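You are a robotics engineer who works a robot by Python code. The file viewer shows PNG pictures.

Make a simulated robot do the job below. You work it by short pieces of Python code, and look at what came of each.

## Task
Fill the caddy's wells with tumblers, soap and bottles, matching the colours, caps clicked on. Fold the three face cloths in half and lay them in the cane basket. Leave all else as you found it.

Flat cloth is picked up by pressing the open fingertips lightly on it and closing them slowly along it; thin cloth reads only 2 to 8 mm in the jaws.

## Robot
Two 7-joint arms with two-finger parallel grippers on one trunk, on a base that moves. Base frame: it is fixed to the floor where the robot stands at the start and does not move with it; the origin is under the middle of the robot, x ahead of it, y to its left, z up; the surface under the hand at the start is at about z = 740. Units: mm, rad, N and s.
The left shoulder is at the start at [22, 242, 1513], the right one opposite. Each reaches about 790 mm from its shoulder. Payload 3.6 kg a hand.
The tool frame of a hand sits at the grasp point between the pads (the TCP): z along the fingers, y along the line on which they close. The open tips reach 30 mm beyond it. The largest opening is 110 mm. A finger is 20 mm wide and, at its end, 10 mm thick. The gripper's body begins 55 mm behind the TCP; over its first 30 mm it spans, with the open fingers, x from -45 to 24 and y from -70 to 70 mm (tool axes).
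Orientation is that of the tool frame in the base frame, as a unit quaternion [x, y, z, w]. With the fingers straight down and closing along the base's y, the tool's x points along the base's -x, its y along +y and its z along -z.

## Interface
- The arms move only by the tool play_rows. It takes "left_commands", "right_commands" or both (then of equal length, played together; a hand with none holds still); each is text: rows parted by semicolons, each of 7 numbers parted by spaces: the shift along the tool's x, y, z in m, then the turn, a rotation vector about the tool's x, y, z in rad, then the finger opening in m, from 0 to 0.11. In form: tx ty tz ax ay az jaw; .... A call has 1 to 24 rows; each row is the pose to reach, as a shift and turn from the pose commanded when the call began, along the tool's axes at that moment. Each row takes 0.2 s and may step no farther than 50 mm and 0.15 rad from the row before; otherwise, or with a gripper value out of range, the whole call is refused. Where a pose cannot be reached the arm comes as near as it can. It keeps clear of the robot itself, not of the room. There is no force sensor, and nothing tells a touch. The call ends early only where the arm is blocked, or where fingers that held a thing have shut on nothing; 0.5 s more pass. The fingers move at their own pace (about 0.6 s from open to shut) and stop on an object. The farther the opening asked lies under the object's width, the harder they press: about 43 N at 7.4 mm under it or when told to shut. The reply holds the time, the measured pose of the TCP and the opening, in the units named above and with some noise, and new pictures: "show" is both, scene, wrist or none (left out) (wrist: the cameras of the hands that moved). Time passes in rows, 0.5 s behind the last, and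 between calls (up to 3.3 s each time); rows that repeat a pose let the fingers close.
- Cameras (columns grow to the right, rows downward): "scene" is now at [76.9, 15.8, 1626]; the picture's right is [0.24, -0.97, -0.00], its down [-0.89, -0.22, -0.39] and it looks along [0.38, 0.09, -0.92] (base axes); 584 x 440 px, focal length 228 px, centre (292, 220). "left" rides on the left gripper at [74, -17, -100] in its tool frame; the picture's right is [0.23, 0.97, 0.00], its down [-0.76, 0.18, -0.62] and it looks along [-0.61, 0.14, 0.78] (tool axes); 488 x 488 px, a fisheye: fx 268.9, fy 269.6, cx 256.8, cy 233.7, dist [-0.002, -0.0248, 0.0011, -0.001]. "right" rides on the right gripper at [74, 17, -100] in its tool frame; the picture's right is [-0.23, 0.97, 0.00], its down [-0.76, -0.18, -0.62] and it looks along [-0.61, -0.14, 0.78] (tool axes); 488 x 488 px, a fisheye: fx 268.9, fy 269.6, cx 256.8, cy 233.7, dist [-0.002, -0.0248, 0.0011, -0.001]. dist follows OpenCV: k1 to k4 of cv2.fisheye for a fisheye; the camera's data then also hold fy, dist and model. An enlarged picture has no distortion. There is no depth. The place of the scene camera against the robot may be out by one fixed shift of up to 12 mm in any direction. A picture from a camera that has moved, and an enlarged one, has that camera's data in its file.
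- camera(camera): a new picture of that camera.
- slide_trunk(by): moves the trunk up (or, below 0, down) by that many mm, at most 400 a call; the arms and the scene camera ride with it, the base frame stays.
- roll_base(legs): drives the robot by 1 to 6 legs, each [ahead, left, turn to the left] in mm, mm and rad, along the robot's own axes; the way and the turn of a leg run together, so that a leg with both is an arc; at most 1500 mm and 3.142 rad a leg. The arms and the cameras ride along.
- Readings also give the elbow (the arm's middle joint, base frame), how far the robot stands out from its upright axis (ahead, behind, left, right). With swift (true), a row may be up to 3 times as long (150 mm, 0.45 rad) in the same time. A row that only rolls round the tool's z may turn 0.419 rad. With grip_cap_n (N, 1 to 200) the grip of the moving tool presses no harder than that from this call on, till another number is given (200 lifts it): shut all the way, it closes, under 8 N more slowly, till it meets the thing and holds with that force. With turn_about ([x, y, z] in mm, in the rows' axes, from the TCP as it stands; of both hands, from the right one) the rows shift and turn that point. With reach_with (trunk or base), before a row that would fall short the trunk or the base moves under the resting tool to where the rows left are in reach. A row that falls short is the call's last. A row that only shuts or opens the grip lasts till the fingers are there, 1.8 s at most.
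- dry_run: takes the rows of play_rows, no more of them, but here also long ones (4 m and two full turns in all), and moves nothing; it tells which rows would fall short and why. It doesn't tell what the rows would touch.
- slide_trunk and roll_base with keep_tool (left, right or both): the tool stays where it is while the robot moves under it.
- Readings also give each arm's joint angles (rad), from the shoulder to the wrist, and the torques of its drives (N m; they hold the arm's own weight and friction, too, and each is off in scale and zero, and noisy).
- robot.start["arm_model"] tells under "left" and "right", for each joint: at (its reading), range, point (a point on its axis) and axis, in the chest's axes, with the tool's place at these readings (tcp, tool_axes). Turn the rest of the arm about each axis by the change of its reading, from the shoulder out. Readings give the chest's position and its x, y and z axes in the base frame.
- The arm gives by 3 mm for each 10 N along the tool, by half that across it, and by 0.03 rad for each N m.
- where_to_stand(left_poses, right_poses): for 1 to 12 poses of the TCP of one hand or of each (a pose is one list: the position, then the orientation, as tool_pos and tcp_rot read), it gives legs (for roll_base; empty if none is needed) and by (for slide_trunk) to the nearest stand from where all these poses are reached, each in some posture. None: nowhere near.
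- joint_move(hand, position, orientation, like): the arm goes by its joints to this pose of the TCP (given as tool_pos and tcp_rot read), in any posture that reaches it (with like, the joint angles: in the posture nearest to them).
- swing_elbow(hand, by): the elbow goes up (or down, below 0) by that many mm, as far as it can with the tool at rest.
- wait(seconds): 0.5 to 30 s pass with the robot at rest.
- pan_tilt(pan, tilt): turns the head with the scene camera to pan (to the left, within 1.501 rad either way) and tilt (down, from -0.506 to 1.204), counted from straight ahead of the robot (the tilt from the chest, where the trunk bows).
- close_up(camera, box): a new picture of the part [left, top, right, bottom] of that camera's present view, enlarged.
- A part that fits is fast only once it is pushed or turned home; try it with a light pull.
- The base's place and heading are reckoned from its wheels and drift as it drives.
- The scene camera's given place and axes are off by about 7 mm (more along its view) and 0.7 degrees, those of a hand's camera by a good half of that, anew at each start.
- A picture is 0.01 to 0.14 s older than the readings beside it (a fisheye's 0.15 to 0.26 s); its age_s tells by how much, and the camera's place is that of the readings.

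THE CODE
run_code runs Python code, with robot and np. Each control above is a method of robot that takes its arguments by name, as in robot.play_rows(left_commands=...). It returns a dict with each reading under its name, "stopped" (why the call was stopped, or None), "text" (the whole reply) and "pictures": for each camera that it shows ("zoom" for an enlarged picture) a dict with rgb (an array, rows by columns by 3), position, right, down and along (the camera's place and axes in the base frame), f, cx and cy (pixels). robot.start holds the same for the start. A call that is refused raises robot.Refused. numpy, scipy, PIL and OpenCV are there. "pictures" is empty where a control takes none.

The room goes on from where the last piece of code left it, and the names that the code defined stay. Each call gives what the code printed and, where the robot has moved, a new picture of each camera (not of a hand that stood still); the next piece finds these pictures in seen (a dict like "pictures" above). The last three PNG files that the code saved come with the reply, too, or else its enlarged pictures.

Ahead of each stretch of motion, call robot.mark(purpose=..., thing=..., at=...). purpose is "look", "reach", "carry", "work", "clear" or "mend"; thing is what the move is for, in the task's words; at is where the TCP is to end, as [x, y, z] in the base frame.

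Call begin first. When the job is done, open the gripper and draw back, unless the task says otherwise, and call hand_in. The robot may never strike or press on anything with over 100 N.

Request:
begin()

```text
The code runs in /workdir/runs/start0.
t: 0.0
left_tool_pos: [330.7, 116.6, 999.2]
left_tcp_rot: [-0.001, 1.0, -0.002, 0.004]
left_opening: 109.9
left_joint angles: [0.028, -0.056, -0.34, 1.585, 0.607, -1.977, 0.991]
left_joint torques: [8.09, -3.01, -0.66, 5.86, 0.05, -0.22, 0.0]
left_elbow: [57.1, 214.9, 1203.1]
right_tool_pos: [424.2, -218.6, 1095.9]
right_tcp_rot: [-0.002, 1.0, -0.002, 0.002]
right_opening: 109.9
right_joint angles: [0.888, 0.689, -1.319, 1.593, 1.538, -1.656, 1.381]
right_joint torques: [14.14, 1.47, 7.09, 2.86, 0.3, -0.03, 0.09]
right_elbow: [226.1, -419.0, 1354.9]
trunk travel left (down, up): [-626.0, 137.0]
robot x, y, heading: [-0.1, 2.1, 0.0]
stands out: [480.0, 280.0, 300.0, 490.0]
chest position: [2.3, -0.2, 1512.8]
chest axes: [[1.0, 0.0, -0.0049], [0.0, 1.0, 0.0001], [0.0049, -0.0001, 1.0]]
head pan, tilt: [0.243, 1.168]
at 0 s; pictures: scene, right, left
```

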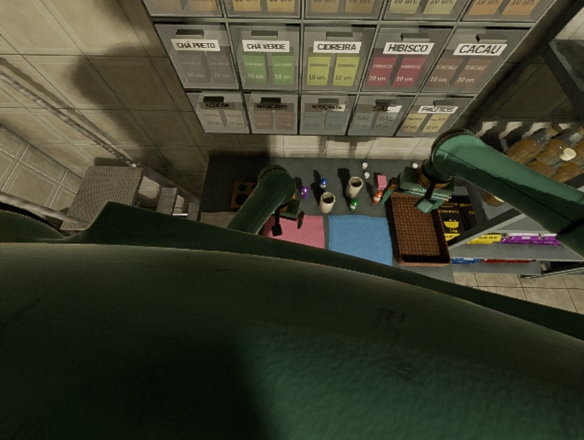

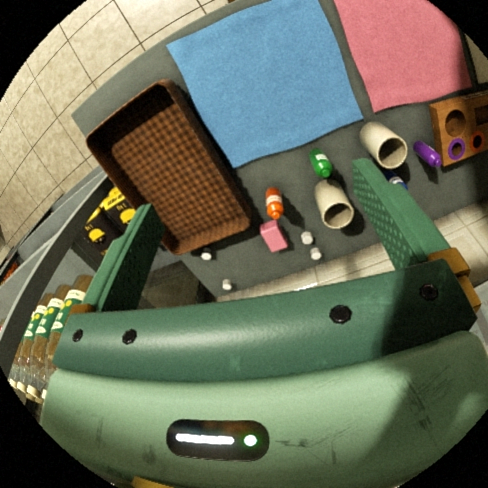

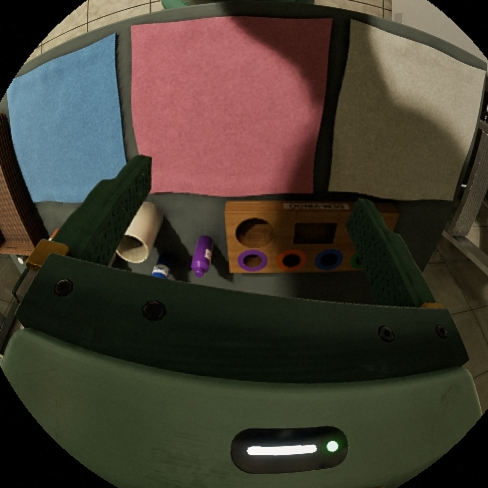

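```python
import json
from PIL import Image
print(robot.start.keys())
for k,v in robot.start['pictures'].items():
    print(k,{a:(b if a!='rgb' else b.shape) for a,b in v.items()})
print(robot.start['arm_model'])
def sv(p,name):
    Image.fromarray(p['rgb']).save(name)
Z={}
r=robot.close_up(camera='scene',box=[190,130,340,260]); Z['s1']=r['pictures']['zoom']; sv(Z['s1'],'s1.png')
r=robot.close_up(camera='scene',box=[290,140,450,270]); Z['s2']=r['pictures']['zoom']; sv(Z['s2'],'s2.png')
r=robot.close_up(camera='left',box=[200,160,420,330]); Z['l1']=r['pictures']['zoom']; sv(Z['l1'],'l1.png')
print({a:(b if a!='rgb' else b.shape) for a,b in Z['l1'].items()})
```

```text
dict_keys(['stopped', 'text', 't', 'left_tool_pos', 'left_tcp_rot', 'left_opening', 'left_joint angles', 'left_joint torques', 'left_elbow', 'right_tool_pos', 'right_tcp_rot', 'right_opening', 'right_joint angles', 'right_joint torques', 'right_elbow', 'trunk travel left (down, up)', 'robot x, y, heading', 'stands out', 'chest position', 'chest axes', 'head pan, tilt', 'pictures', 'arm_model'])
scene {'position': array([  76.9,   15.8, 1626. ]), 'right': array([ 2.407e-01, -9.706e-01, -2.000e-04]), 'down': array([-0.8931, -0.2214, -0.3915]), 'along': array([ 0.38  ,  0.0944, -0.9202]), 'f': 228.3, 'cx': 292.0, 'cy': 220.0, 'age_s': 0.029, 'rgb': (440, 584, 3)}
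right {'position': array([ 350.3, -201.4, 1196.6]), 'right': array([ 0.2247,  0.9744, -0.0024]), 'down': array([ 0.7603, -0.1738,  0.626 ]), 'along': array([ 0.6096, -0.1426, -0.7799]), 'f': 268.9, 'cx': 256.8, 'cy': 233.7, 'fy': 269.6, 'dist': array([-0.002 , -0.0248,  0.0011, -0.001 ]), 'model': 'fisheye', 'age_s': 0.205, 'rgb': (488, 488, 3)}
left {'position': array([ 256.6,   99.7, 1098.6]), 'right': array([-0.2281,  0.9737, -0.0046]), 'down': array([0.7574, 0.1804, 0.6275]), 'along': array([ 0.6118,  0.1396, -0.7786]), 'f': 268.9, 'cx': 256.8, 'cy': 233.7, 'fy': 269.6, 'dist': array([-0.002 , -0.0248,  0.0011, -0.001 ]), 'model': 'fisheye', 'age_s': 0.154, 'rgb': (488, 488, 3)}
{'left': {'at': [0.0288, -0.05515, -0.34016, 1.58476, 0.6072, -1.97798, 0.99205], 'range': [[-1.15192, 2.96706], [-0.40143, 2.56563], [-2.56563, 2.56563], [0.03491, 2.51327], [-2.86234, 2.86234], [-2.86234, 2.86234], [-3.00197, 3.00197]], 'point': [[19.5, 173.8, 0.2], [19.5, 241.8, 0.2], [22.2, 236.7, -93.2], [56.0, 214.9, -309.8], [144.0, 182.5, -333.4], [328.4, 117.4, -321.7], [329.0, 117.2, -376.7]], 'axis': [[0.0, -1.0, 0.0001], [0.9996, 0.0, 0.0291], [-0.029, 0.0553, 0.998], [-0.3351, -0.9412, 0.0424], [-0.9413, 0.3324, -0.0598], [-0.7299, -0.4735, 0.493], [-0.0124, 0.0039, 0.9999]], 'slides': [False, False, False, False, False, False, False], 'tcp': [330.7, 116.7, -511.7], 'tool_axes': [[-0.9999, -0.0025, -0.0124], [-0.0024, 1.0, -0.004], [0.0124, -0.0039, -0.9999]]}, 'right': {'at': [0.88907, 0.68993, -1.31912, 1.59261, 1.53816, -1.65544, 1.38125], 'range': [[-1.15192, 2.96706], [-0.40143, 2.56563], [-2.56563, 2.56563], [0.03491, 2.51327], [-2.86234, 2.86234], [-2.86234, 2.86234], [-3.00197, 3.00197]], 'point': [[19.5, -173.5, 0.3], [19.5, -241.6, 0.3], [75.6, -301.2, -45.2], [225.0, -418.4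, -157.0], [300.2, -366.4, -188.2], [422.1, -217.4, -224.3], [422.6, -217.6, -279.3]], 'axis': [[0.0, -1.0, 0.0001], [-0.6299, -0.0001, -0.7767], [0.599, -0.6366, -0.4857], [0.4869, -0.192, 0.8521], [0.6224, 0.7607, -0.1843], [0.8554, -0.1616, -0.4921], [0.0087, -0.0039, -1.0]], 'slides': [False, False, False, False, False, False, False], 'tcp': [423.7, -218.2, -414.3], 'tool_axes': [[-1.0, -0.004, -0.0087], [-0.004, 1.0, -0.0039], [0.0087, -0.0039, -1.0]]}}
{'position': array([ 256.6,   99.7, 1098.6]), 'right': array([-0.2281,  0.9737, -0.0046]), 'down': array([0.7574, 0.1804, 0.6275]), 'along': array([ 0.6118,  0.1396, -0.7786]), 'f': 506.2, 'cx': 113.3, 'cy': 215.9, 'age_s': 0.154, 'rgb': (488, 488, 3)}
at 0 s; pictures: s1.png, s2.png, l1.png
```

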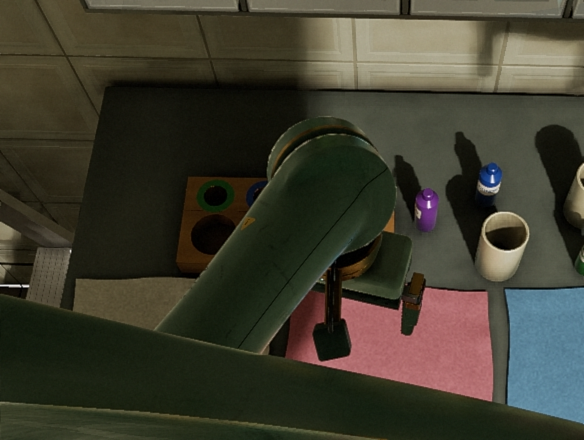

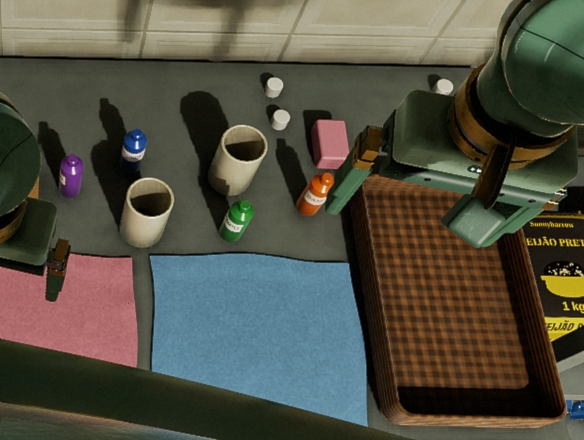

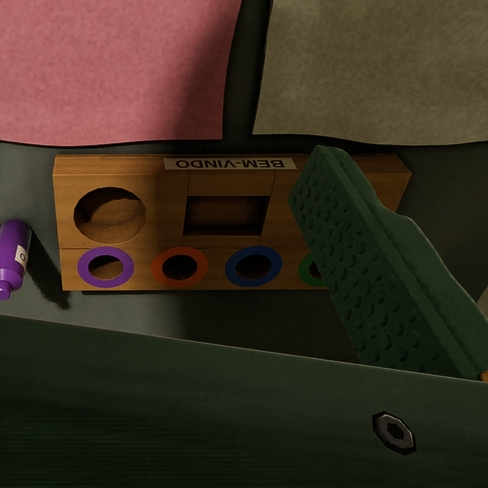

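```python
r=robot.close_up(camera='right',box=[240,130,380,280]); Z['r1']=r['pictures']['zoom']; sv(Z['r1'],'r1.png')
r=robot.close_up(camera='right',box=[350,70,488,210]); Z['r2']=r['pictures']['zoom']; sv(Z['r2'],'r2.png')
r=robot.close_up(camera='right',box=[70,70,290,300]); Z['r3']=r['pictures']['zoom']; sv(Z['r3'],'r3.png')
```

```text
at 0 s; pictures: r1.png, r2.png, r3.png
```

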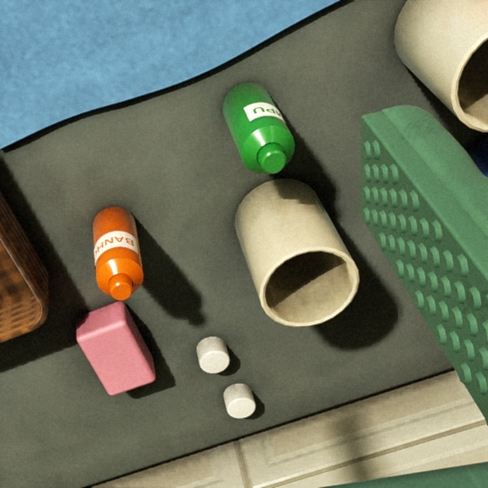

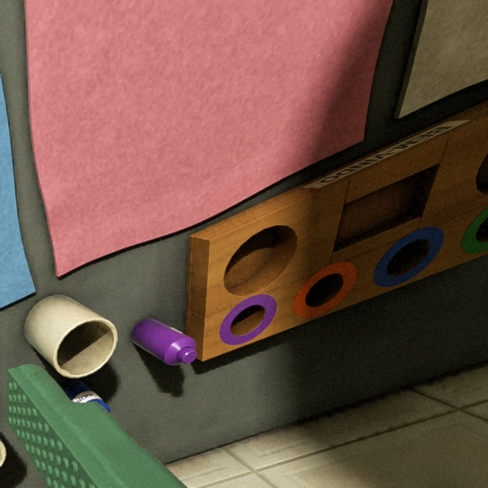

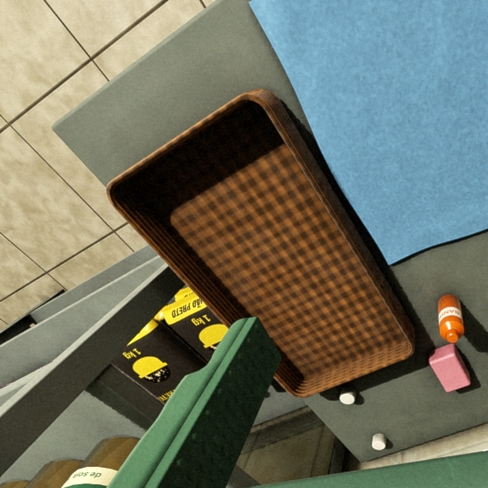

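```python
import cv2
from scipy.spatial.transform import Rotation as Rot
np.set_printoptions(precision=1,suppress=True,linewidth=160)
def ray(p,u,v):
    if p.get('model')=='fisheye':
        K=np.array([[p['f'],0,p['cx']],[0,p['fy'],p['cy']],[0,0,1.]])
        xy=cv2.fisheye.undistortPoints(np.array([[[u,v]]],float),K,np.array(p['dist'],float))[0,0]
    else:
        xy=[(u-p['cx'])/p['f'],(v-p['cy'])/p['f']]
    d=xy[0]*np.array(p['right'])+xy[1]*np.array(p['down'])+np.array(p['along'])
    return np.array(p['position'],float),d/np.linalg.norm(d)
def onz(p,u,v,z):
    o,d=ray(p,u,v); return o+d*(z-o[2])/d[2]
def tri(*obs):
    A=np.zeros((3,3));b=np.zeros(3);L=[]
    for p,u,v in obs:
        o,d=ray(p,u,v);M=np.eye(3)-np.outer(d,d);A+=M;b+=M@o;L.append((o,M))
    X=np.linalg.solve(A,b)
    return X,[round(float(np.linalg.norm(M@(X-o))),1) for o,M in L]
def proj(p,X):
    X=np.atleast_2d(np.array(X,float))-np.array(p['position'])
    c=np.stack([X@p['right'],X@p['down'],X@p['along']],1)
    if p.get('model')=='fisheye':
        r=np.hypot(c[:,0],c[:,1]);th=np.arctan2(r,c[:,2]);k=p['dist']
        td=th*(1+k[0]*th**2+k[1]*th**4+k[2]*th**6+k[3]*th**8)
        return np.stack([p['cx']+p['f']*td*c[:,0]/r,p['cy']+p['fy']*td*c[:,1]/r],1)
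    return np.stack([p['cx']+p['f']*c[:,0]/c[:,2],p['cy']+p['f']*c[:,1]/c[:,2]],1)
def zoom(cam,box,name):
    p=robot.close_up(camera=cam,box=[float(b) for b in box])['pictures']['zoom'];Z[name]=p;sv(p,name+'.png');return p
def ortho(p,x0,x1,y0,y1,z,s=2,name=None,grid=50):
    # top view: up = +x, left = +y
    xs=np.arange(x1,x0,-1/s);ys=np.arange(y1,y0,-1/s)
    Y,X=np.meshgrid(ys,xs)
    uv=proj(p,np.stack([X.ravel(),Y.ravel(),np.full(X.size,z)],1)).astype(np.float32)
    im=cv2.remap(np.ascontiguousarray(p['rgb']),uv[:,0].reshape(X.shape),uv[:,1].reshape(X.shape),cv2.INTER_CUBIC)
    if grid:
        for x in np.arange(np.ceil(x0/grid)*grid,x1,grid):
            r=int((x1-x)*s);cv2.line(im,(0,r),(im.shape[1],r),(255,255,0),1);cv2.putText(im,str(int(x)),(2,r-2),0,0.4,(255,255,255))
        for y in np.arange(np.ceil(y0/grid)*grid,y1,grid):
            c=int((y1-y)*s);cv2.line(im,(c,0),(c,im.shape[0]),(255,255,0),1);cv2.putText(im,str(int(y)),(c+2,12),0,0.4,(255,255,255))
    if name: Image.fromarray(im).save(name+'.png')
    return im
P0=robot.start['pictures']
zoom('scene',[340,150,400,215],'s3')
zoom('scene',[290,160,350,220],'s4')
zoom('right',[255,180,335,265],'r4');
```

```text
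at 0 s; pictures: s3.png, s4.png, r4.png
```

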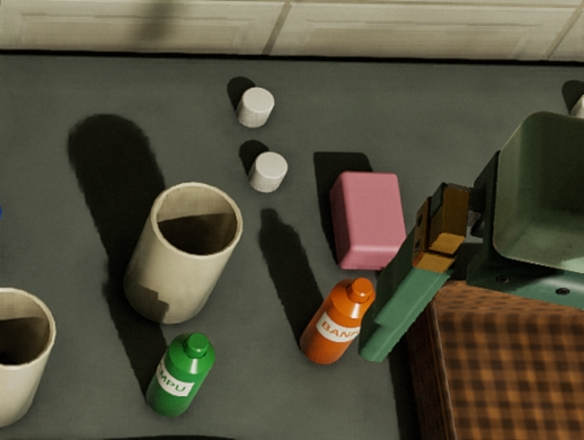

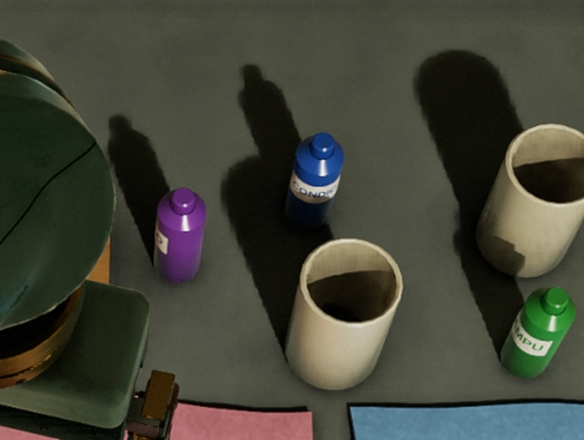

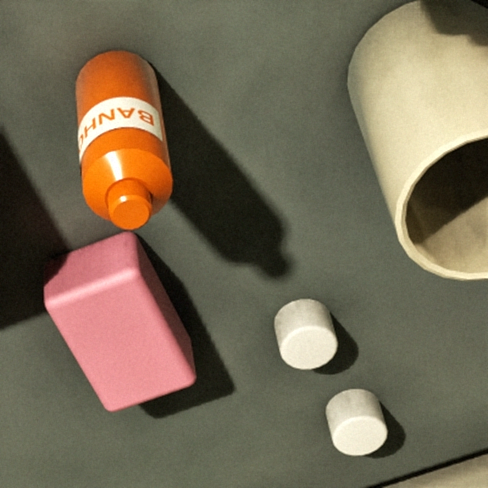

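```python
def T(n,*o):
    X,e=tri(*o);print(n,X,e);return X
T('orange top',(Z['s3'],362,288),(Z['r4'],130,212))
T('capA',(Z['s3'],270,166),(Z['r4'],308,348))
T('capB',(Z['s3'],257,101),(Z['r4'],359,435))
T('green top',(Z['s3'],198,343),(Z['r1'],272,160))
T('tumb2 rim',(Z['s3'],197,219),(Z['r1'],309,287))
T('purple top',(Z['s4'],183,196),(Z['r2'],189,356))
T('tumb1 rim',(Z['s4'],351,280),(Z['r2'],85,348))
T('tumb1 rim',(P0['left'],133,248),(Z['r2'],85,348))
T('purple top',(Z['s4'],183,196),(P0['left'],199.5,273))
T('purple top',(Z['r2'],189,356),(P0['left'],199.5,273))
T('purple ring',(Z['r2'],248,319),(Z['l1'],106,267))
T('orange ring',(Z['r2'],325,290),(Z['l1'],180,267))
T('blue ring',(Z['r2'],409,256),(Z['l1'],254,267))
T('well R',(Z['r2'],260,260),(Z['l1'],110,215))
T('cloth pink corner',(Z['r2'],57,276),(P0['left'],141,194))
T('cloth blue corner',(Z['r2'],35,294),(Z['s4'],350,405))
T('cloth pink corner',(Z['r2'],57,276),(Z['s4'],312,412))
T('cloth pink corner2',(Z['r2'],365,140),(Z['l1'],222,139))
T('cloth grey corner2',(Z['r2'],399,118),(Z['l1'],253,134))
a=ortho(P0['right'],150,750,-500,500,740,1,'o1')
b=ortho(P0['left'],150,750,-500,600,740,1,'o2')
c=ortho(P0['scene'],150,750,-500,600,740,1,'o3')
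```

```text
orange top [ 643.9 -232.6  775.7] [1.4, 1.4]
capA [ 758.1 -176.4  729.3] [2.8, 2.8]
capB [ 805.6 -160.5  735.4] [3.2, 3.2]
green top [ 563.9 -133.3  796.9] [1.7, 1.7]
tumb2 rim [ 645.2 -119.   808.1] [0.1, 0.1]
purple top [566.9  82.2 814.3] [2.4, 2.4]
tumb1 rim [534.3 -19.  818.4] [2.7, 2.7]
tumb1 rim [530.2 -22.5 829.7] [4.3, 4.3]
purple top [560.1  81.4 830.4] [0.4, 0.4]
purple top [564.2  79.5 821.8] [4.3, 4.3]
purple ring [562.2 161.6 776. ] [5.1, 5.1]
orange ring [549.3 226.  774. ] [4.8, 4.8]
blue ring [534.3 289.7 773.1] [5.3, 5.3]
well R [505.8 152.6 774.9] [4.3, 4.3]
cloth pink corner [478.5 -29.5 768.4] [3.0, 3.0]
cloth blue corner [501.4 -37.5 733.4] [2.6, 2.6]
cloth pink corner [488.3 -17.1 737.8] [3.9, 3.9]
cloth pink corner2 [434.4 227.6 745.3] [3.0, 3.0]
cloth grey corner2 [425.5 250.7 742.5] [3.4, 3.4]
at 0 s; pictures: o1.png, o2.png, o3.png
```

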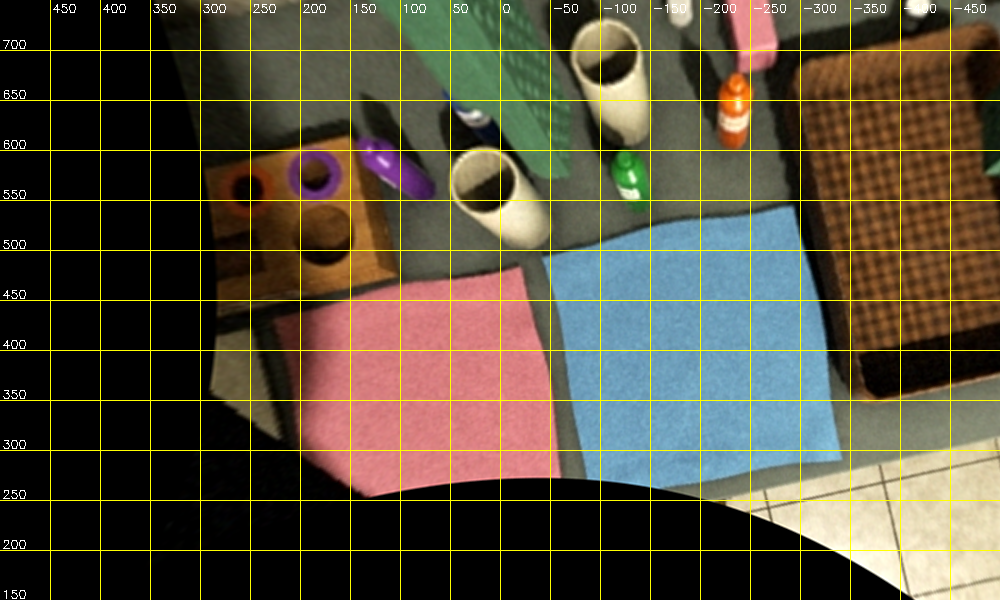

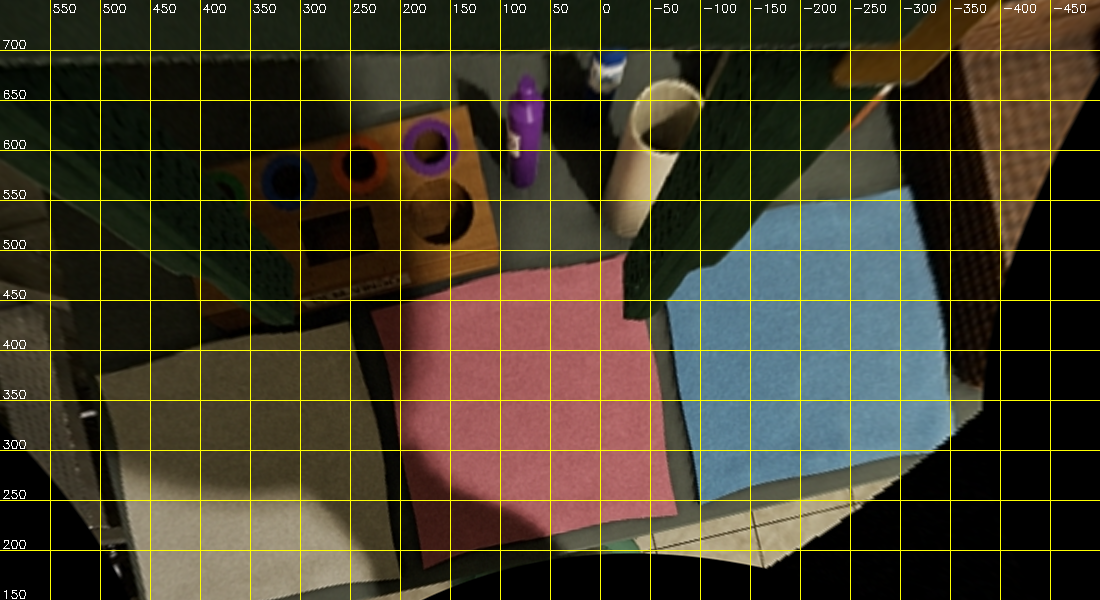

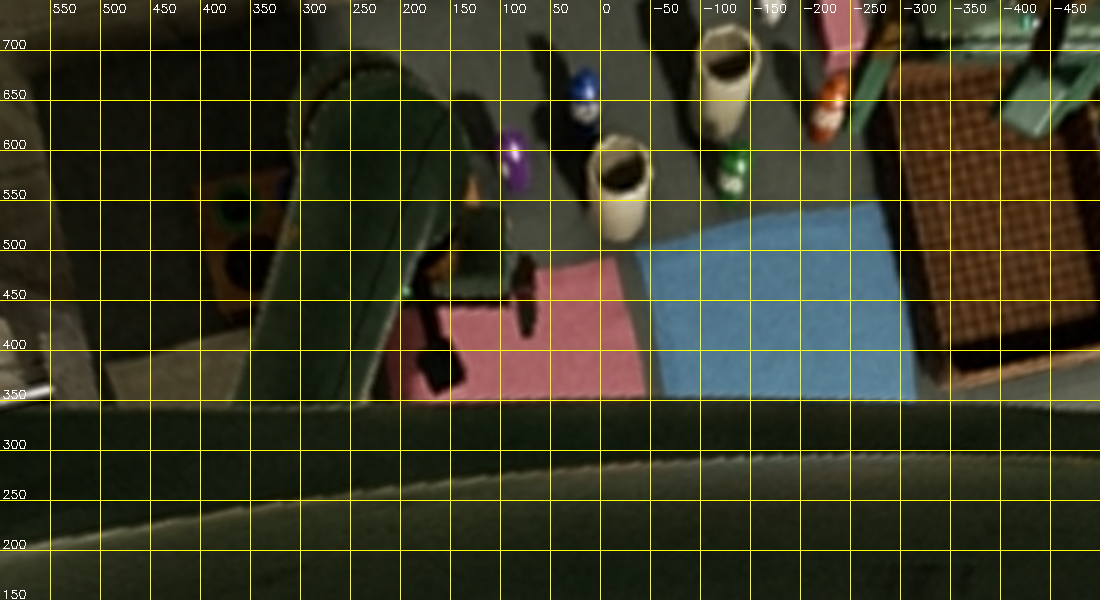

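```python
for n,p,u,v in [('back left',Z['s1'],106,86),('left edge',Z['s1'],62,305),('back',Z['s1'],580,97),('back',Z['s2'],10,58),('back',Z['s2'],470,66),('front right',Z['r3'],52,128),('front',Z['r3'],215,2),('right edge',Z['r3'],350,462),('back',Z['r3'],480,428),('capC',Z['r3'],348,399),('capD',Z['r3'],379,442),('capD',Z['s2'],443,86),('front',P0['left'],390,23),('front',P0['left'],140,14)]:
    print(n,onz(p,u,v,740))
def Rdown(yaw=0,pitch=0):
    # fingers down, tool x = -forward; pitch>0 leans the fingers forward (away from robot)
    R0=np.array([[-1,0,0],[0,1,0],[0,0,-1.]])
    return Rot.from_euler('z',yaw).as_matrix()@Rot.from_euler('y',-pitch).as_matrix()@R0
def pose(p,R): return [float(a) for a in p]+[float(a) for a in Rot.from_matrix(R).as_quat()]
R=Rdown(0.22)
def wts(L=None,Rr=None):
    kw={}
    if L: kw['left_poses']=L
    if Rr: kw['right_poses']=Rr
    r=robot.where_to_stand(**kw); print(r['text']); return r
wts(Rr=[pose([750,-176,770],R),pose([795,-160,770],R)])
wts(Rr=[pose([750,-176,770],R),pose([795,-160,770],R),pose([830,-410,770],R),pose([730,-410,770],R)])
wts(Rr=[pose([750,-176,770],R),pose([795,-160,770],R),pose([830,-410,770],R),pose([730,-410,770],R),pose([560,160,840],R),pose([520,355,840],R)])
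wts(L=[pose([750,-176,770],R),pose([795,-160,770],R),pose([560,160,840],R),pose([520,355,840],R)])
wts(L=[pose([530,-20,820],R),pose([640,-120,820],R),pose([700,-240,770],R),pose([560,160,840],R),pose([520,355,840],R)])
```

```text
back left [674.9 569.2 740. ]
left edge [345.9 495.3 740. ]
back [817.4 -85.4 740. ]
back [753.5 209.9 740. ]
back [ 895.5 -420.6  740. ]
front right [ 332.5 -576.3  740. ]
front [ 285.1 -368.5  740. ]
right edge [ 898.4 -465.6  740. ]
back [ 860.8 -223.9  740. ]
capC [ 748.7 -415.8  740. ]
capD [ 857.4 -398.4  740. ]
capD [ 851.7 -385.   740. ]
front [151.7 253.6 740. ]
front [218.8 -66.1 740. ]
legs: [[150.0, -150.0, 0.0], [0.0, 0.0, 0.524]]
by: -400.0
legs: [[150.0, -150.0, 0.0], [0.0, 0.0, 0.524]]
by: -400.0
legs: [[150.0, -225.0, 0.0], [0.0, 0.0, 1.571]]
by: -400.0
legs: [[150.0, -225.0, 0.0], [0.0, 0.0, -0.524]]
by: -400.0
legs: [[150.0, -225.0, 0.0], [0.0, 0.0, -0.262]]
by: -400.0
at 0 s; pictures: scene
```

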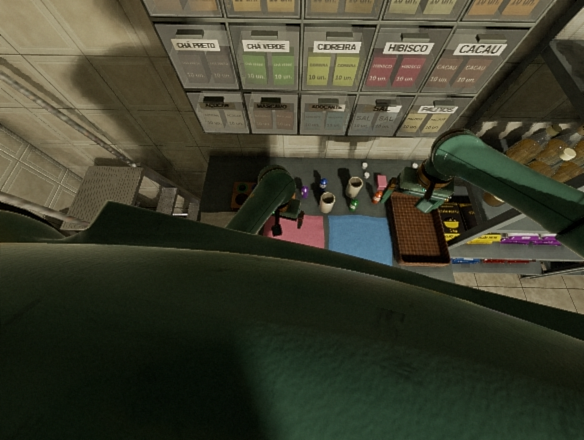

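```python
zoom('scene',[380,60,584,330],'s5')
zoom('scene',[0,60,260,260],'s6')
zoom('right',[0,120,200,420],'r5');
```

```text
at 0 s; pictures: s5.png, s6.png, r5.png
```

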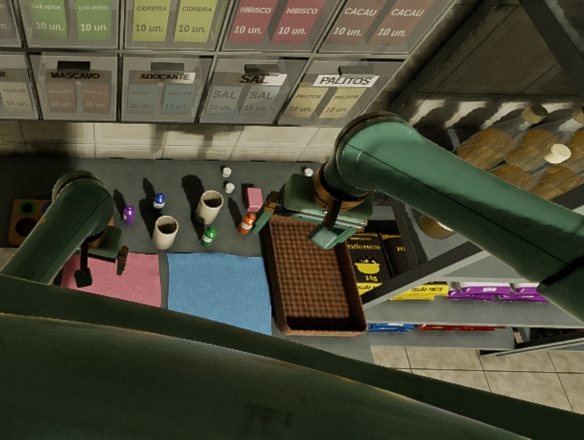

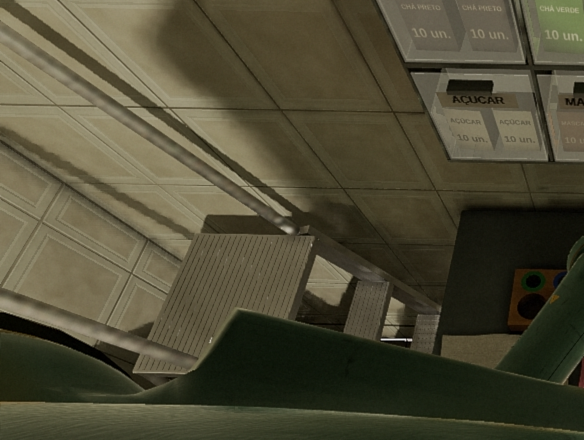

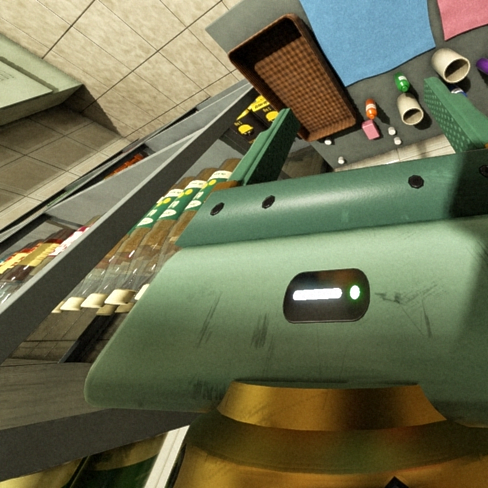

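```python
from scipy.optimize import least_squares
TH=0.219
U=np.array([np.cos(TH),np.sin(TH),0]);V=np.array([-np.sin(TH),np.cos(TH),0]);Zz=np.array([0,0,1.])
RT=np.stack([U,V,Zz],1)
def W(u,v=None,z=None):
    if v is None: return RT@np.array(u,float)
    return RT@np.array([u,v,z],float)
def TT(p): return RT.T@np.array(p,float)
AM=robot.start['arm_model']
def rv(a,t):
    a=np.array(a)/np.linalg.norm(a);K=np.array([[0,-a[2],a[1]],[a[2],0,-a[0]],[-a[1],a[0],0]]);return np.eye(3)+np.sin(t)*K+(1-np.cos(t))*K@K
def fk(h,q):
    m=AM[h];R=np.eye(3);t=np.zeros(3);pts=[]
    for i in range(7):
        p=np.array(m['point'][i]);pts.append(R@p+t)
        Ri=rv(m['axis'][i],q[i]-m['at'][i]);t=t+R@(p-Ri@p);R=R@Ri
    return R@np.array(m['tcp'])+t,R@np.array(m['tool_axes']).T,pts
def ik(h,p,R,q0=None,w=0.5):
    m=AM[h];rg=np.array(m['range']);q0=np.array(m['at'] if q0 is None else q0)
    def f(q):
        a,b,_=fk(h,q);return np.r_[a-p,200*Rot.from_matrix(b@R.T).as_rotvec(),w*(q-q0)]
    s=least_squares(f,np.clip(q0,rg[:,0]+.06,rg[:,1]-.06),bounds=(rg[:,0]+.05,rg[:,1]-.05),max_nfev=80)
    return s.x,np.linalg.norm(s.fun[:6])
def ori(yaw=0,lean=0,flip=False):
    # table-frame yaw; lean forward; flip puts the camera on the far/top side
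    R=Rdown(TH+yaw,lean)
    return R@np.diag([-1,-1,1.]) if flip else R
print(fk('left',AM['left']['at'])[:2])
def dist(h,st,P,R):
    # st=(u,v,heading rel. table,chest z): shoulder-wrist distance
    c=W(st[0],st[1],st[3]);Rc=Rot.from_euler('z',TH+st[2]).as_matrix()
    s=c+Rc@np.array([22,242 if h=='left' else -242,0]);w=W(P)-190*R[:,2]
    return np.linalg.norm(w-s)
pts={'t1':(515,-135,820),'t2':(600,-255,820),'soap':(650,-385,775),'pur':(567,-42,800),'blue':(625,-120,800),'green':(520,-250,800),'or':(565,-360,800),'A':(694,-334,770),'B':(741,-329,770),'C':(640,-568,770),'D':(750,-570,770),'wR':(527,39,825),'wL':(527,229,825),'wp':(583,35,835),'wg':(583,233,835)}
for st in [(40,-130,0,1100),(40,-250,0,1100),(60,-250,0,1050)]:
    print(st)
    for k,P in pts.items():
        print('  ',k,[int(dist(h,st,P,ori(0,l))) for h in('left','right') for l in (0,.35,.7,1.0)])
# ask the robot itself
r=robot.dry_run(right_commands='-0.37 0.06 0.32 0 0 0 0.11');print(r['text'])
r=robot.dry_run(right_commands='-0.25 0.06 0.32 0 0 0 0.11');print(r['text'])
r=robot.dry_run(right_commands='-0.20 0.06 0.32 0 0 0 0.11');print(r['text'])
r=robot.dry_run(right_commands='-0.30 0.0 0.32 0 0 0 0.11');print(r['text'])
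r=robot.dry_run(right_commands='-0.30 0.0 0.62 0 0 0 0.11');print(r['text'])
```

```text
(array([ 330.7,  116.7, -511.7]), array([[-1., -0.,  0.],
       [-0.,  1., -0.],
       [-0., -0., -1.]]))
(40, -130, 0, 1100)
   t1 [523, 470, 434, 422, 519, 465, 428, 416]
   t2 [657, 607, 570, 555, 557, 497, 452, 433]
   soap [781, 736, 704, 692, 603, 543, 499, 482]
   pur [539, 481, 440, 426, 613, 563, 528, 516]
   blue [618, 562, 521, 505, 626, 571, 530, 514]
   green [594, 547, 517, 508, 486, 428, 389, 377]
   or [698, 655, 625, 616, 515, 454, 411, 396]
   A [786, 737, 701, 688, 648, 587, 543, 525]
   B [821, 770, 733, 718, 694, 633, 588, 568]
   C [903, 865, 839, 830, 626, 569, 529, 514]
   D [978, 935, 905, 892, 729, 670, 627, 608]
   wR [478, 417, 373, 357, 626, 581, 550, 540]
   wL [486, 427, 384, 369, 764, 728, 703, 695]
   wp [531, 470, 423, 403, 665, 617, 582, 567]
   wg [540, 479, 433, 414, 801, 762, 734, 723]
(40, -250, 0, 1100)
   t1 [478, 420, 378, 365, 583, 536, 504, 494]
   t2 [598, 543, 501, 485, 594, 538, 497, 480]
   soap [711, 661, 625, 612, 612, 553, 510, 494]
   pur [517, 457, 414, 399, 685, 640, 610, 600]
   blue [584, 524, 480, 462, 683, 633, 597, 582]
   green [529, 477, 441, 431, 529, 477, 441, 431]
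   or [623, 574, 541, 529, 531, 473, 431, 417]
   A [724, 671, 632, 617, 666, 607, 564, 547]
   B [763, 709, 668, 651, 712, 652, 608, 589]
   C [816, 774, 745, 734, 599, 540, 497, 481]
   D [899, 852, 818, 804, 706, 645, 600, 580]
   wR [475, 414, 369, 353, 710, 671, 645, 636]
   wL [528, 474, 436, 423, 862, 830, 808, 801]
   wp [528, 465, 418, 398, 744, 702, 671, 659]
   wg [578, 522, 480, 463, 895, 860, 835, 826]
(60, -250, 0, 1050)
   t1 [453, 392, 346, 327, 562, 515, 480, 467]
   t2 [575, 518, 474, 453, 571, 513, 468, 447]
   soap [687, 635, 597, 581, 584, 523, 476, 455]
   pur [489, 427, 378, 358, 664, 619, 587, 574]
   blue [557, 495, 447, 425, 660, 609, 571, 553]
   green [503, 450, 411, 397, 503, 450, 411, 397]
   or [600, 551, 514, 500, 504, 444, 398, 378]
   A [699, 644, 603, 584, 638, 578, 531, 510]
   B [738, 682, 639, 619, 684, 624, 576, 554]
   C [795, 752, 722, 709, 570, 508, 462, 442]
   D [877, 830, 794, 778, 678, 616, 567, 543]
   wR [448, 385, 335, 313, 693, 654, 626, 614]
   wL [505, 450, 408, 390, 847, 816, 793, 784]
   wp [503, 439, 387, 361, 727, 684, 652, 637]
   wg [556, 499, 454, 432, 881, 846, 820, 809]
right hand would fall short: row 1 (row 1: the arm is stretched; short by 349.0 mm and 0.0 rad; no clear posture reaches the last pose from here; it does with the base 300.0 mm ahead and 0.0 to the left and the trunk moved by -300.0; with reach_with the robot looks for a place from which the rows are in reach)
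right hand would fall short: row 1 (row 1: the arm is stretched; short by 260.0 mm and 0.0 rad; the last pose is in reach with the trunk moved by -500.0 mm; with reach_with the robot looks for a place from which the rows are in reach)
right hand would fall short: row 1 (row 1: the arm is stretched; short by 226.0 mm and 0.0 rad; the last pose is in reach with the trunk moved by -400.0 mm; with reach_with the robot looks for a place from which the rows are in reach)
right hand would fall short: row 1 (row 1: the arm is stretched; short by 293.0 mm and 0.0 rad; the last pose is in reach with the trunk moved by -550.0 mm; with reach_with the robot looks for a place from which the rows are in reach)
right hand would fall short: row 1 (row 1: the arm is stretched; short by 526.0 mm and 0.0 rad; the last pose is in reach with the trunk moved by -600.0 mm; with reach_with the robot looks for a place from which the rows are in reach)
at 0 s; pictures: scene
```

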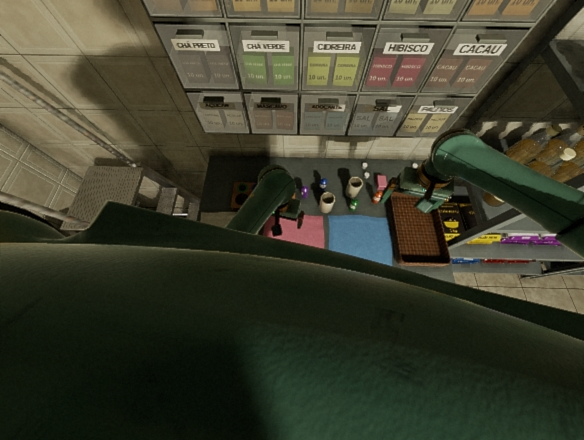

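```python
from scipy.spatial.transform import Slerp
np.set_printoptions(precision=2,suppress=True,linewidth=170)
S={'r':robot.start}
def meas(h,r=None):
    r=r or S['r'];return np.array(r[h+'_tool_pos'],float),Rot.from_quat(r[h+'_tcp_rot']).as_matrix()
CMD={h:list(meas(h))+[110.] for h in('left','right')}
def sync(h):
    p,R=meas(h);CMD[h][0]=p;CMD[h][1]=R
def toch(st,p,R):
    c=W(st[0],st[1],st[3]);Rc=Rot.from_euler('z',TH+st[2]).as_matrix()
    return Rc.T@(p-c),Rc.T@R
for st in [(40,-130,0.3,1080)]:
  for h,names in (('left',['t1','t2','pur','blue','wR','wL','wp','wg']),('right',['soap','green','or','A','B','C','D','wp','wg'])):
    for flip in (False,True):
      q=np.array(AM[h]['at']);
      if flip:q[6]-=np.pi
      for k in names:
        c=W(st[0],st[1],st[3]);s=TT(c+Rot.from_euler('z',TH+st[2]).as_matrix()@np.array([22,242 if h=='left' else -242,0]))
        yaw=np.arctan2(pts[k][1]-s[1],pts[k][0]-s[0])
        p,R=toch(st,W(pts[k]),ori(yaw,0.6,flip));qq,e=ik(h,p,R,q)
        print(h,flip,k,round(yaw,2),qq,round(e,1))
```

```text
left False t1 -0.43 [ 0.57 -0.35 -0.69  1.47  0.67 -1.84  0.67] 0.0
left False t2 -0.54 [ 1.29 -0.35 -1.57  0.89  1.26 -0.96  0.79] 42.0
left False pur -0.25 [ 0.64 -0.27 -0.53  1.34  0.61 -1.71  0.6 ] 0.0
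left False blue -0.34 [ 1.07 -0.35 -0.98  0.71  0.89 -1.25  0.61] 0.0
left False wR -0.13 [ 0.54 -0.16 -0.42  1.66  0.71 -1.98  0.71] 0.0
left False wL 0.22 [ 0.6   0.08 -0.19  1.62  0.75 -1.94  0.76] 0.0
left False wp -0.12 [ 0.72 -0.2  -0.42  1.38  0.67 -1.82  0.66] 0.0
left False wg 0.21 [ 0.78  0.06 -0.24  1.32  0.7  -1.78  0.69] 0.0
left True t1 -0.43 [ 0.57 -0.35 -0.69  1.47  0.67 -1.84 -2.47] 0.0
left True t2 -0.54 [ 1.29 -0.35 -1.57  0.89  1.26 -0.96 -2.35] 42.0
left True pur -0.25 [ 0.64 -0.27 -0.53  1.34  0.61 -1.71 -2.54] 0.0
left True blue -0.34 [ 1.07 -0.35 -0.98  0.71  0.89 -1.25 -2.53] 0.0
left True wR -0.13 [ 0.54 -0.16 -0.42  1.66  0.71 -1.98 -2.43] 0.0
left True wL 0.22 [ 0.6   0.08 -0.19  1.62  0.75 -1.94 -2.38] 0.0
left True wp -0.12 [ 0.72 -0.2  -0.42  1.38  0.67 -1.82 -2.48] 0.0
left True wg 0.21 [ 0.78  0.06 -0.24  1.32  0.7  -1.78 -2.45] 0.0
right False soap -0.06 [ 0.88  1.12 -1.15  1.7   1.08 -1.26  1.44] 0.0
right False green 0.26 [ 0.84  1.04 -1.18  2.21  1.06 -1.59  1.67] 0.0
right False or -0.01 [ 0.85  1.26 -1.17  2.1   1.07 -1.43  1.69] 0.0
right False A 0.04 [ 0.97  0.92 -1.16  1.48  1.1  -1.23  1.26] 0.0
right False B 0.04 [ 1.05  0.8  -1.19  1.21  1.14 -1.15  1.08] 0.0
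right False C -0.4 [ 0.85  1.38 -1.21  1.54  1.14 -1.04  1.44] 0.0
right False D -0.34 [ 1.04  1.   -1.16  0.86  1.3  -0.98  0.88] 0.0
right False wp 0.71 [ 1.18  0.23 -1.28  1.39  1.2  -1.44  1.13] 0.0
right False wg 0.92 [ 1.38 -0.35 -1.57  0.5   1.46 -0.89  0.57] 38.3
right True soap -0.06 [ 0.88  1.12 -1.15  1.7   1.08 -1.26 -1.7 ] 0.0
right True green 0.26 [ 0.84  1.04 -1.18  2.21  1.06 -1.59 -1.47] 0.0
right True or -0.01 [ 0.85  1.26 -1.17  2.1   1.07 -1.43 -1.45] 0.0
right True A 0.04 [ 0.97  0.92 -1.16  1.48  1.1  -1.23 -1.88] 0.0
right True B 0.04 [ 1.05  0.8  -1.19  1.21  1.14 -1.15 -2.06] 0.0
right True C -0.4 [ 0.85  1.38 -1.21  1.54  1.14 -1.04 -1.7 ] 0.0
right True D -0.34 [ 1.04  1.   -1.16  0.86  1.3  -0.98 -2.26] 0.0
right True wp 0.71 [ 1.18  0.23 -1.28  1.39  1.2  -1.44 -2.01] 0.0
right True wg 0.92 [ 1.38 -0.35 -1.57  0.5   1.46 -0.89 -2.58] 38.2
at 0 s; pictures: none, as the robot has not moved
```

```python
def fmt(rows): return '; '.join(' '.join('%.5f'%x for x in r) for r in rows)
def rel(h,seq):
    p0,R0=CMD[h][0],CMD[h][1]
    return [list(R0.T@(p-p0)/1000)+list(Rot.from_matrix(R0.T@R).as_rotvec())+[max(0,min(.11,o/1000))] for p,R,o in seq]
def report(r,hs=('left','right')):
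    for h in hs:
        p,R=meas(h,r);e=Rot.from_matrix(R@CMD[h][1].T).as_rotvec()
        print(h,'uvz',TT(p).round(1),'err',TT(p-CMD[h][0]).round(1),'rot',TT(e).round(3).tolist(),'open',r[h+'_opening'],'q',r[h+'_joint angles'],'elb',TT(r[h+'_elbow']).round(0))
    print('t',r['t'],'stopped',r['stopped'])
def body(r=None):
    r=r or S['r'];b=r['robot x, y, heading']
    print('base uv',TT([b[0],b[1],0])[:2],'hd',b[2]-TH,'chest',TT(r['chest position']),'axes',r['chest axes'],'out',r['stands out'],'trunk',r['trunk travel left (down, up)'],'head',r['head pan, tilt'])
def play(seqs,quiet=False,**kw):
    n=max(len(s) for s in seqs.values())
    seqs={h:list(s)+[s[-1]]*(n-len(s)) for h,s in seqs.items()}
    k=int(np.ceil(n/24));m=int(np.ceil(n/k))
    for i in range(0,n,m):
        r=robot.play_rows(**{h+'_commands':fmt(rel(h,s[i:i+m])) for h,s in seqs.items()},**kw);S['r']=r
        for h,s in seqs.items():
            p,R,o=s[i:i+m][-1];CMD[h]=[np.array(p),R,o]
        if r['stopped'] or 'short' in r['text']:
            print('!!',r['text']);report(r,seqs.keys())
            for h in seqs: sync(h)
            raise RuntimeError('stopped')
    if not quiet: report(r,seqs.keys())
    return r
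def dry(seqs):
    n=max(len(s) for s in seqs.values())
    idx=np.unique(np.linspace(0,n-1,min(n,24)).round().astype(int))
    r=robot.dry_run(**{h+'_commands':fmt(rel(h,[s[min(i,len(s)-1)] for i in idx])) for h,s in seqs.items()});print(r['text']);return r
def path(h,wps,v=40,w=0.13,start=None,n=None,blend=25,vend=8):
    """wps: (p base,R,opening[,speed]) ; smooth resample with rounded corners and soft start/stop"""
    p0,R0,o0=start or CMD[h]
    Ps=[np.array(p0,float)];Rs=[R0];Os=[o0];Vs=[]
    for x in wps:
        Ps.append(np.array(x[0],float));Rs.append(Rs[-1] if x[1] is None else x[1]);Os.append(Os[-1] if x[2] is None else x[2]);Vs.append(x[3] if len(x)>3 else v)
    ts=[0]
    for i in range(len(wps)):
        d=np.linalg.norm(Ps[i+1]-Ps[i]);a=Rot.from_matrix(Rs[i].T@Rs[i+1]).magnitude()
        ts.append(ts[-1]+max(d/Vs[i],a/w,0.5))
    ts=np.array(ts);Tt=ts[-1];sl=Slerp(ts,Rot.from_matrix(np.array(Rs)));Ps=np.array(Ps)
    def at(t): return np.array([np.interp(t,ts,Ps[:,j]) for j in range(3)])
    N=n or int(np.ceil(Tt+1.2));out=[]
    g=np.linspace(0,N,N*20+1);sp=np.minimum(1,np.minimum(g/1.2+.02,(N-g)/1.2+.02));cs=np.r_[0,np.cumsum((sp[1:]+sp[:-1])/2)];cs=cs/cs[-1]*Tt
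    for k in range(1,N+1):
        t=min(cs[k*20],Tt);hw=min(blend/v,t,Tt-t)
        p=np.mean([at(t+s*hw) for s in(-1,-.5,0,.5,1)],0)
        out.append((p,sl(t).as_matrix(),float(np.interp(t,ts,Os))))
    return out
def go(h,wps,v=40,quiet=False,pk={},**kw):
    return play({h:path(h,wps,v=v,**pk)},quiet=quiet,**kw)
def grip(h,o,n=1,**kw):
    return play({h:[(CMD[h][0],CMD[h][1],o)]*n},**kw)
def mark(pu,th,p): robot.mark(purpose=pu,thing=th,at=[float(a) for a in p])
p0,R0,_=CMD['right'];p1=np.array([415,-205,1080.])
seq=[(p0+(p1-p0)*s,R0@Rot.from_rotvec([0,0,-3.1*s]).as_matrix(),110) for s in [.06,.18,.31,.44,.57,.70,.83,.94,1]]
dry({'right':seq})
mark('look','room between trunk and table',p1)
r=play({'right':seq});body()
```

```text
every row is in reach
Traceback (most recent call last):
  File "code9", line 59, in <module>
    r=play({'right':seq});body()
  File "code9", line 18, in play
    r=robot.play_rows(**{h+'_commands':fmt(rel(h,s[i:i+m])) for h,s in seqs.items()},**kw);S['r']=r
Refused: row 2 steps farther than a row can; nothing moved
at 0 s; pictures: scene
```

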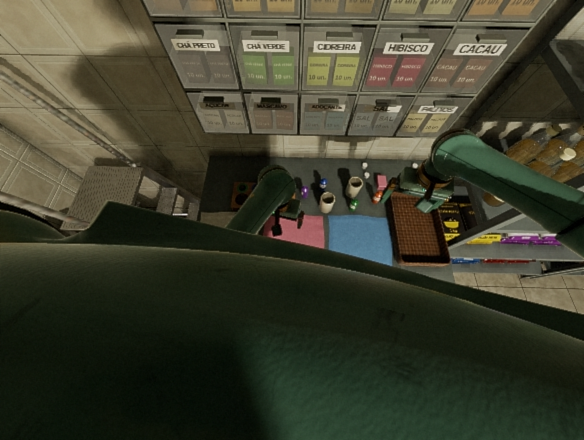

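```python
p0,R0,_=CMD['right']
seq=[(p0,R0@Rot.from_rotvec([0,0,-3.1*s]).as_matrix(),110) for s in [.06,.18,.31,.44,.57,.70,.83,.94,1]]
mark('look','room between trunk and table',p0)
r=play({'right':seq});body()
```

```text
right uvz [ 366.9 -305.3 1095.6] err [ 0.4  0.2 -0.3] rot [0.001, 0.004, 0.002] open 109.9 q [0.908, 0.691, -1.346, 1.588, 1.546, -1.639, -1.721] elb [ 133. -459. 1358.]
t 2.2 stopped None
base uv [0.36 2.07] hd -0.219 chest [   2.18   -0.79 1512.8 ] axes [[1.0, 0.0, -0.0048], [0.0, 1.0, 0.0001], [0.0048, -0.0001, 1.0]] out [520.0, 280.0, 300.0, 490.0] trunk [-626.0, 137.0] head [0.243, 1.168]
at 2 s; pictures: scene, right
```

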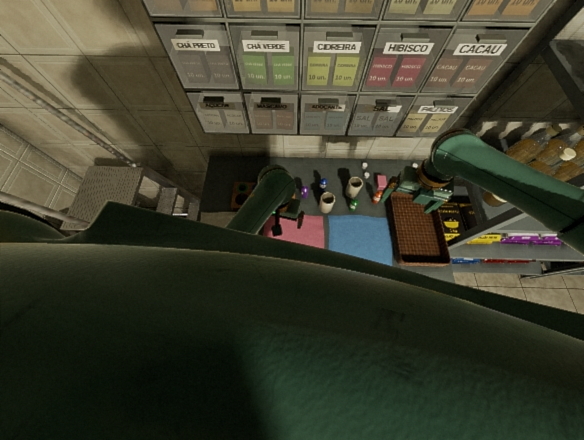

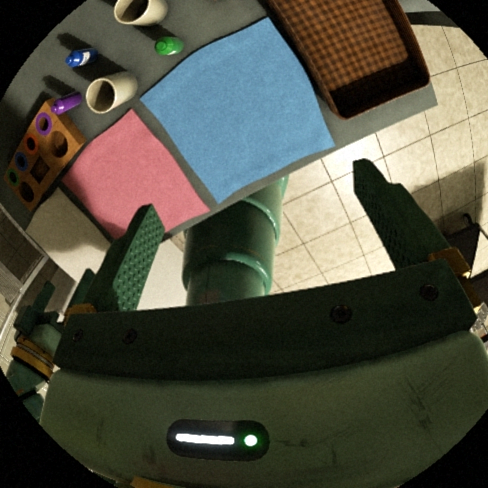

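```python
P1=dict(seen)
zoom('right',[140,130,340,330],'r6')
zoom('right',[0,0,200,220],'r7')
p=P1['right']
for n,u,v in [('knee?',232,200),('ring1 L',222,207),('ring1 R',276,245),('ring1 front',258,205),('ring2 L',186,283),('ring2 front',232,260),('ring2 R',271,288),('baseR',286,180)]:
    o,d=ray(p,u,v);print(n,[(z,onz(p,u,v,z)[:2].round(0).tolist()) for z in (300,400,500,600,700,800)])
for n,u,v in [('t fr',437,104),('t f',335,152),('t f',215,208)]: print(n,TT(onz(p,u,v,740)))
```

```text
knee? [(300, [-4.0, -2.0]), (400, [52.0, -29.0]), (500, [108.0, -55.0]), (600, [164.0, -81.0]), (700, [220.0, -107.0]), (800, [276.0, -134.0])]
ring1 L [(300, [-24.0, 46.0]), (400, [34.0, 15.0]), (500, [92.0, -17.0]), (600, [151.0, -49.0]), (700, [209.0, -80.0]), (800, [267.0, -112.0])]
ring1 R [(300, [-276.0, -116.0]), (400, [-189.0, -130.0]), (500, [-103.0, -143.0]), (600, [-17.0, -157.0]), (700, [69.0, -171.0]), (800, [156.0, -184.0])]
ring1 front [(300, [-54.0, -94.0]), (400, [8.0, -110.0]), (500, [69.0, -126.0]), (600, [131.0, -142.0]), (700, [192.0, -158.0]), (800, [254.0, -174.0])]
ring2 L [(300, [-408.0, 390.0]), (400, [-307.0, 320.0]), (500, [-206.0, 250.0]), (600, [-105.0, 180.0]), (700, [-4.0, 110.0]), (800, [97.0, 40.0])]
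ring2 front [(300, [-311.0, 101.0]), (400, [-221.0, 63.0]), (500, [-131.0, 25.0]), (600, [-41.0, -12.0]), (700, [50.0, -50.0]), (800, [140.0, -88.0])]
ring2 R [(300, [-556.0, -28.0]), (400, [-439.0, -51.0]), (500, [-321.0, -74.0]), (600, [-204.0, -98.0]), (700, [-86.0, -121.0]), (800, [31.0, -145.0])]
baseR [(300, [26.0, -224.0]), (400, [79.0, -226.0]), (500, [131.0, -227.0]), (600, [184.0, -229.0]), (700, [236.0, -230.0]), (800, [289.0, -232.0])]
t fr [ 230.72 -627.29  740.  ]
t f [ 213.92 -388.13  740.  ]
t f [ 211.07 -127.39  740.  ]
at 2 s; pictures: r6.png, r7.png
```

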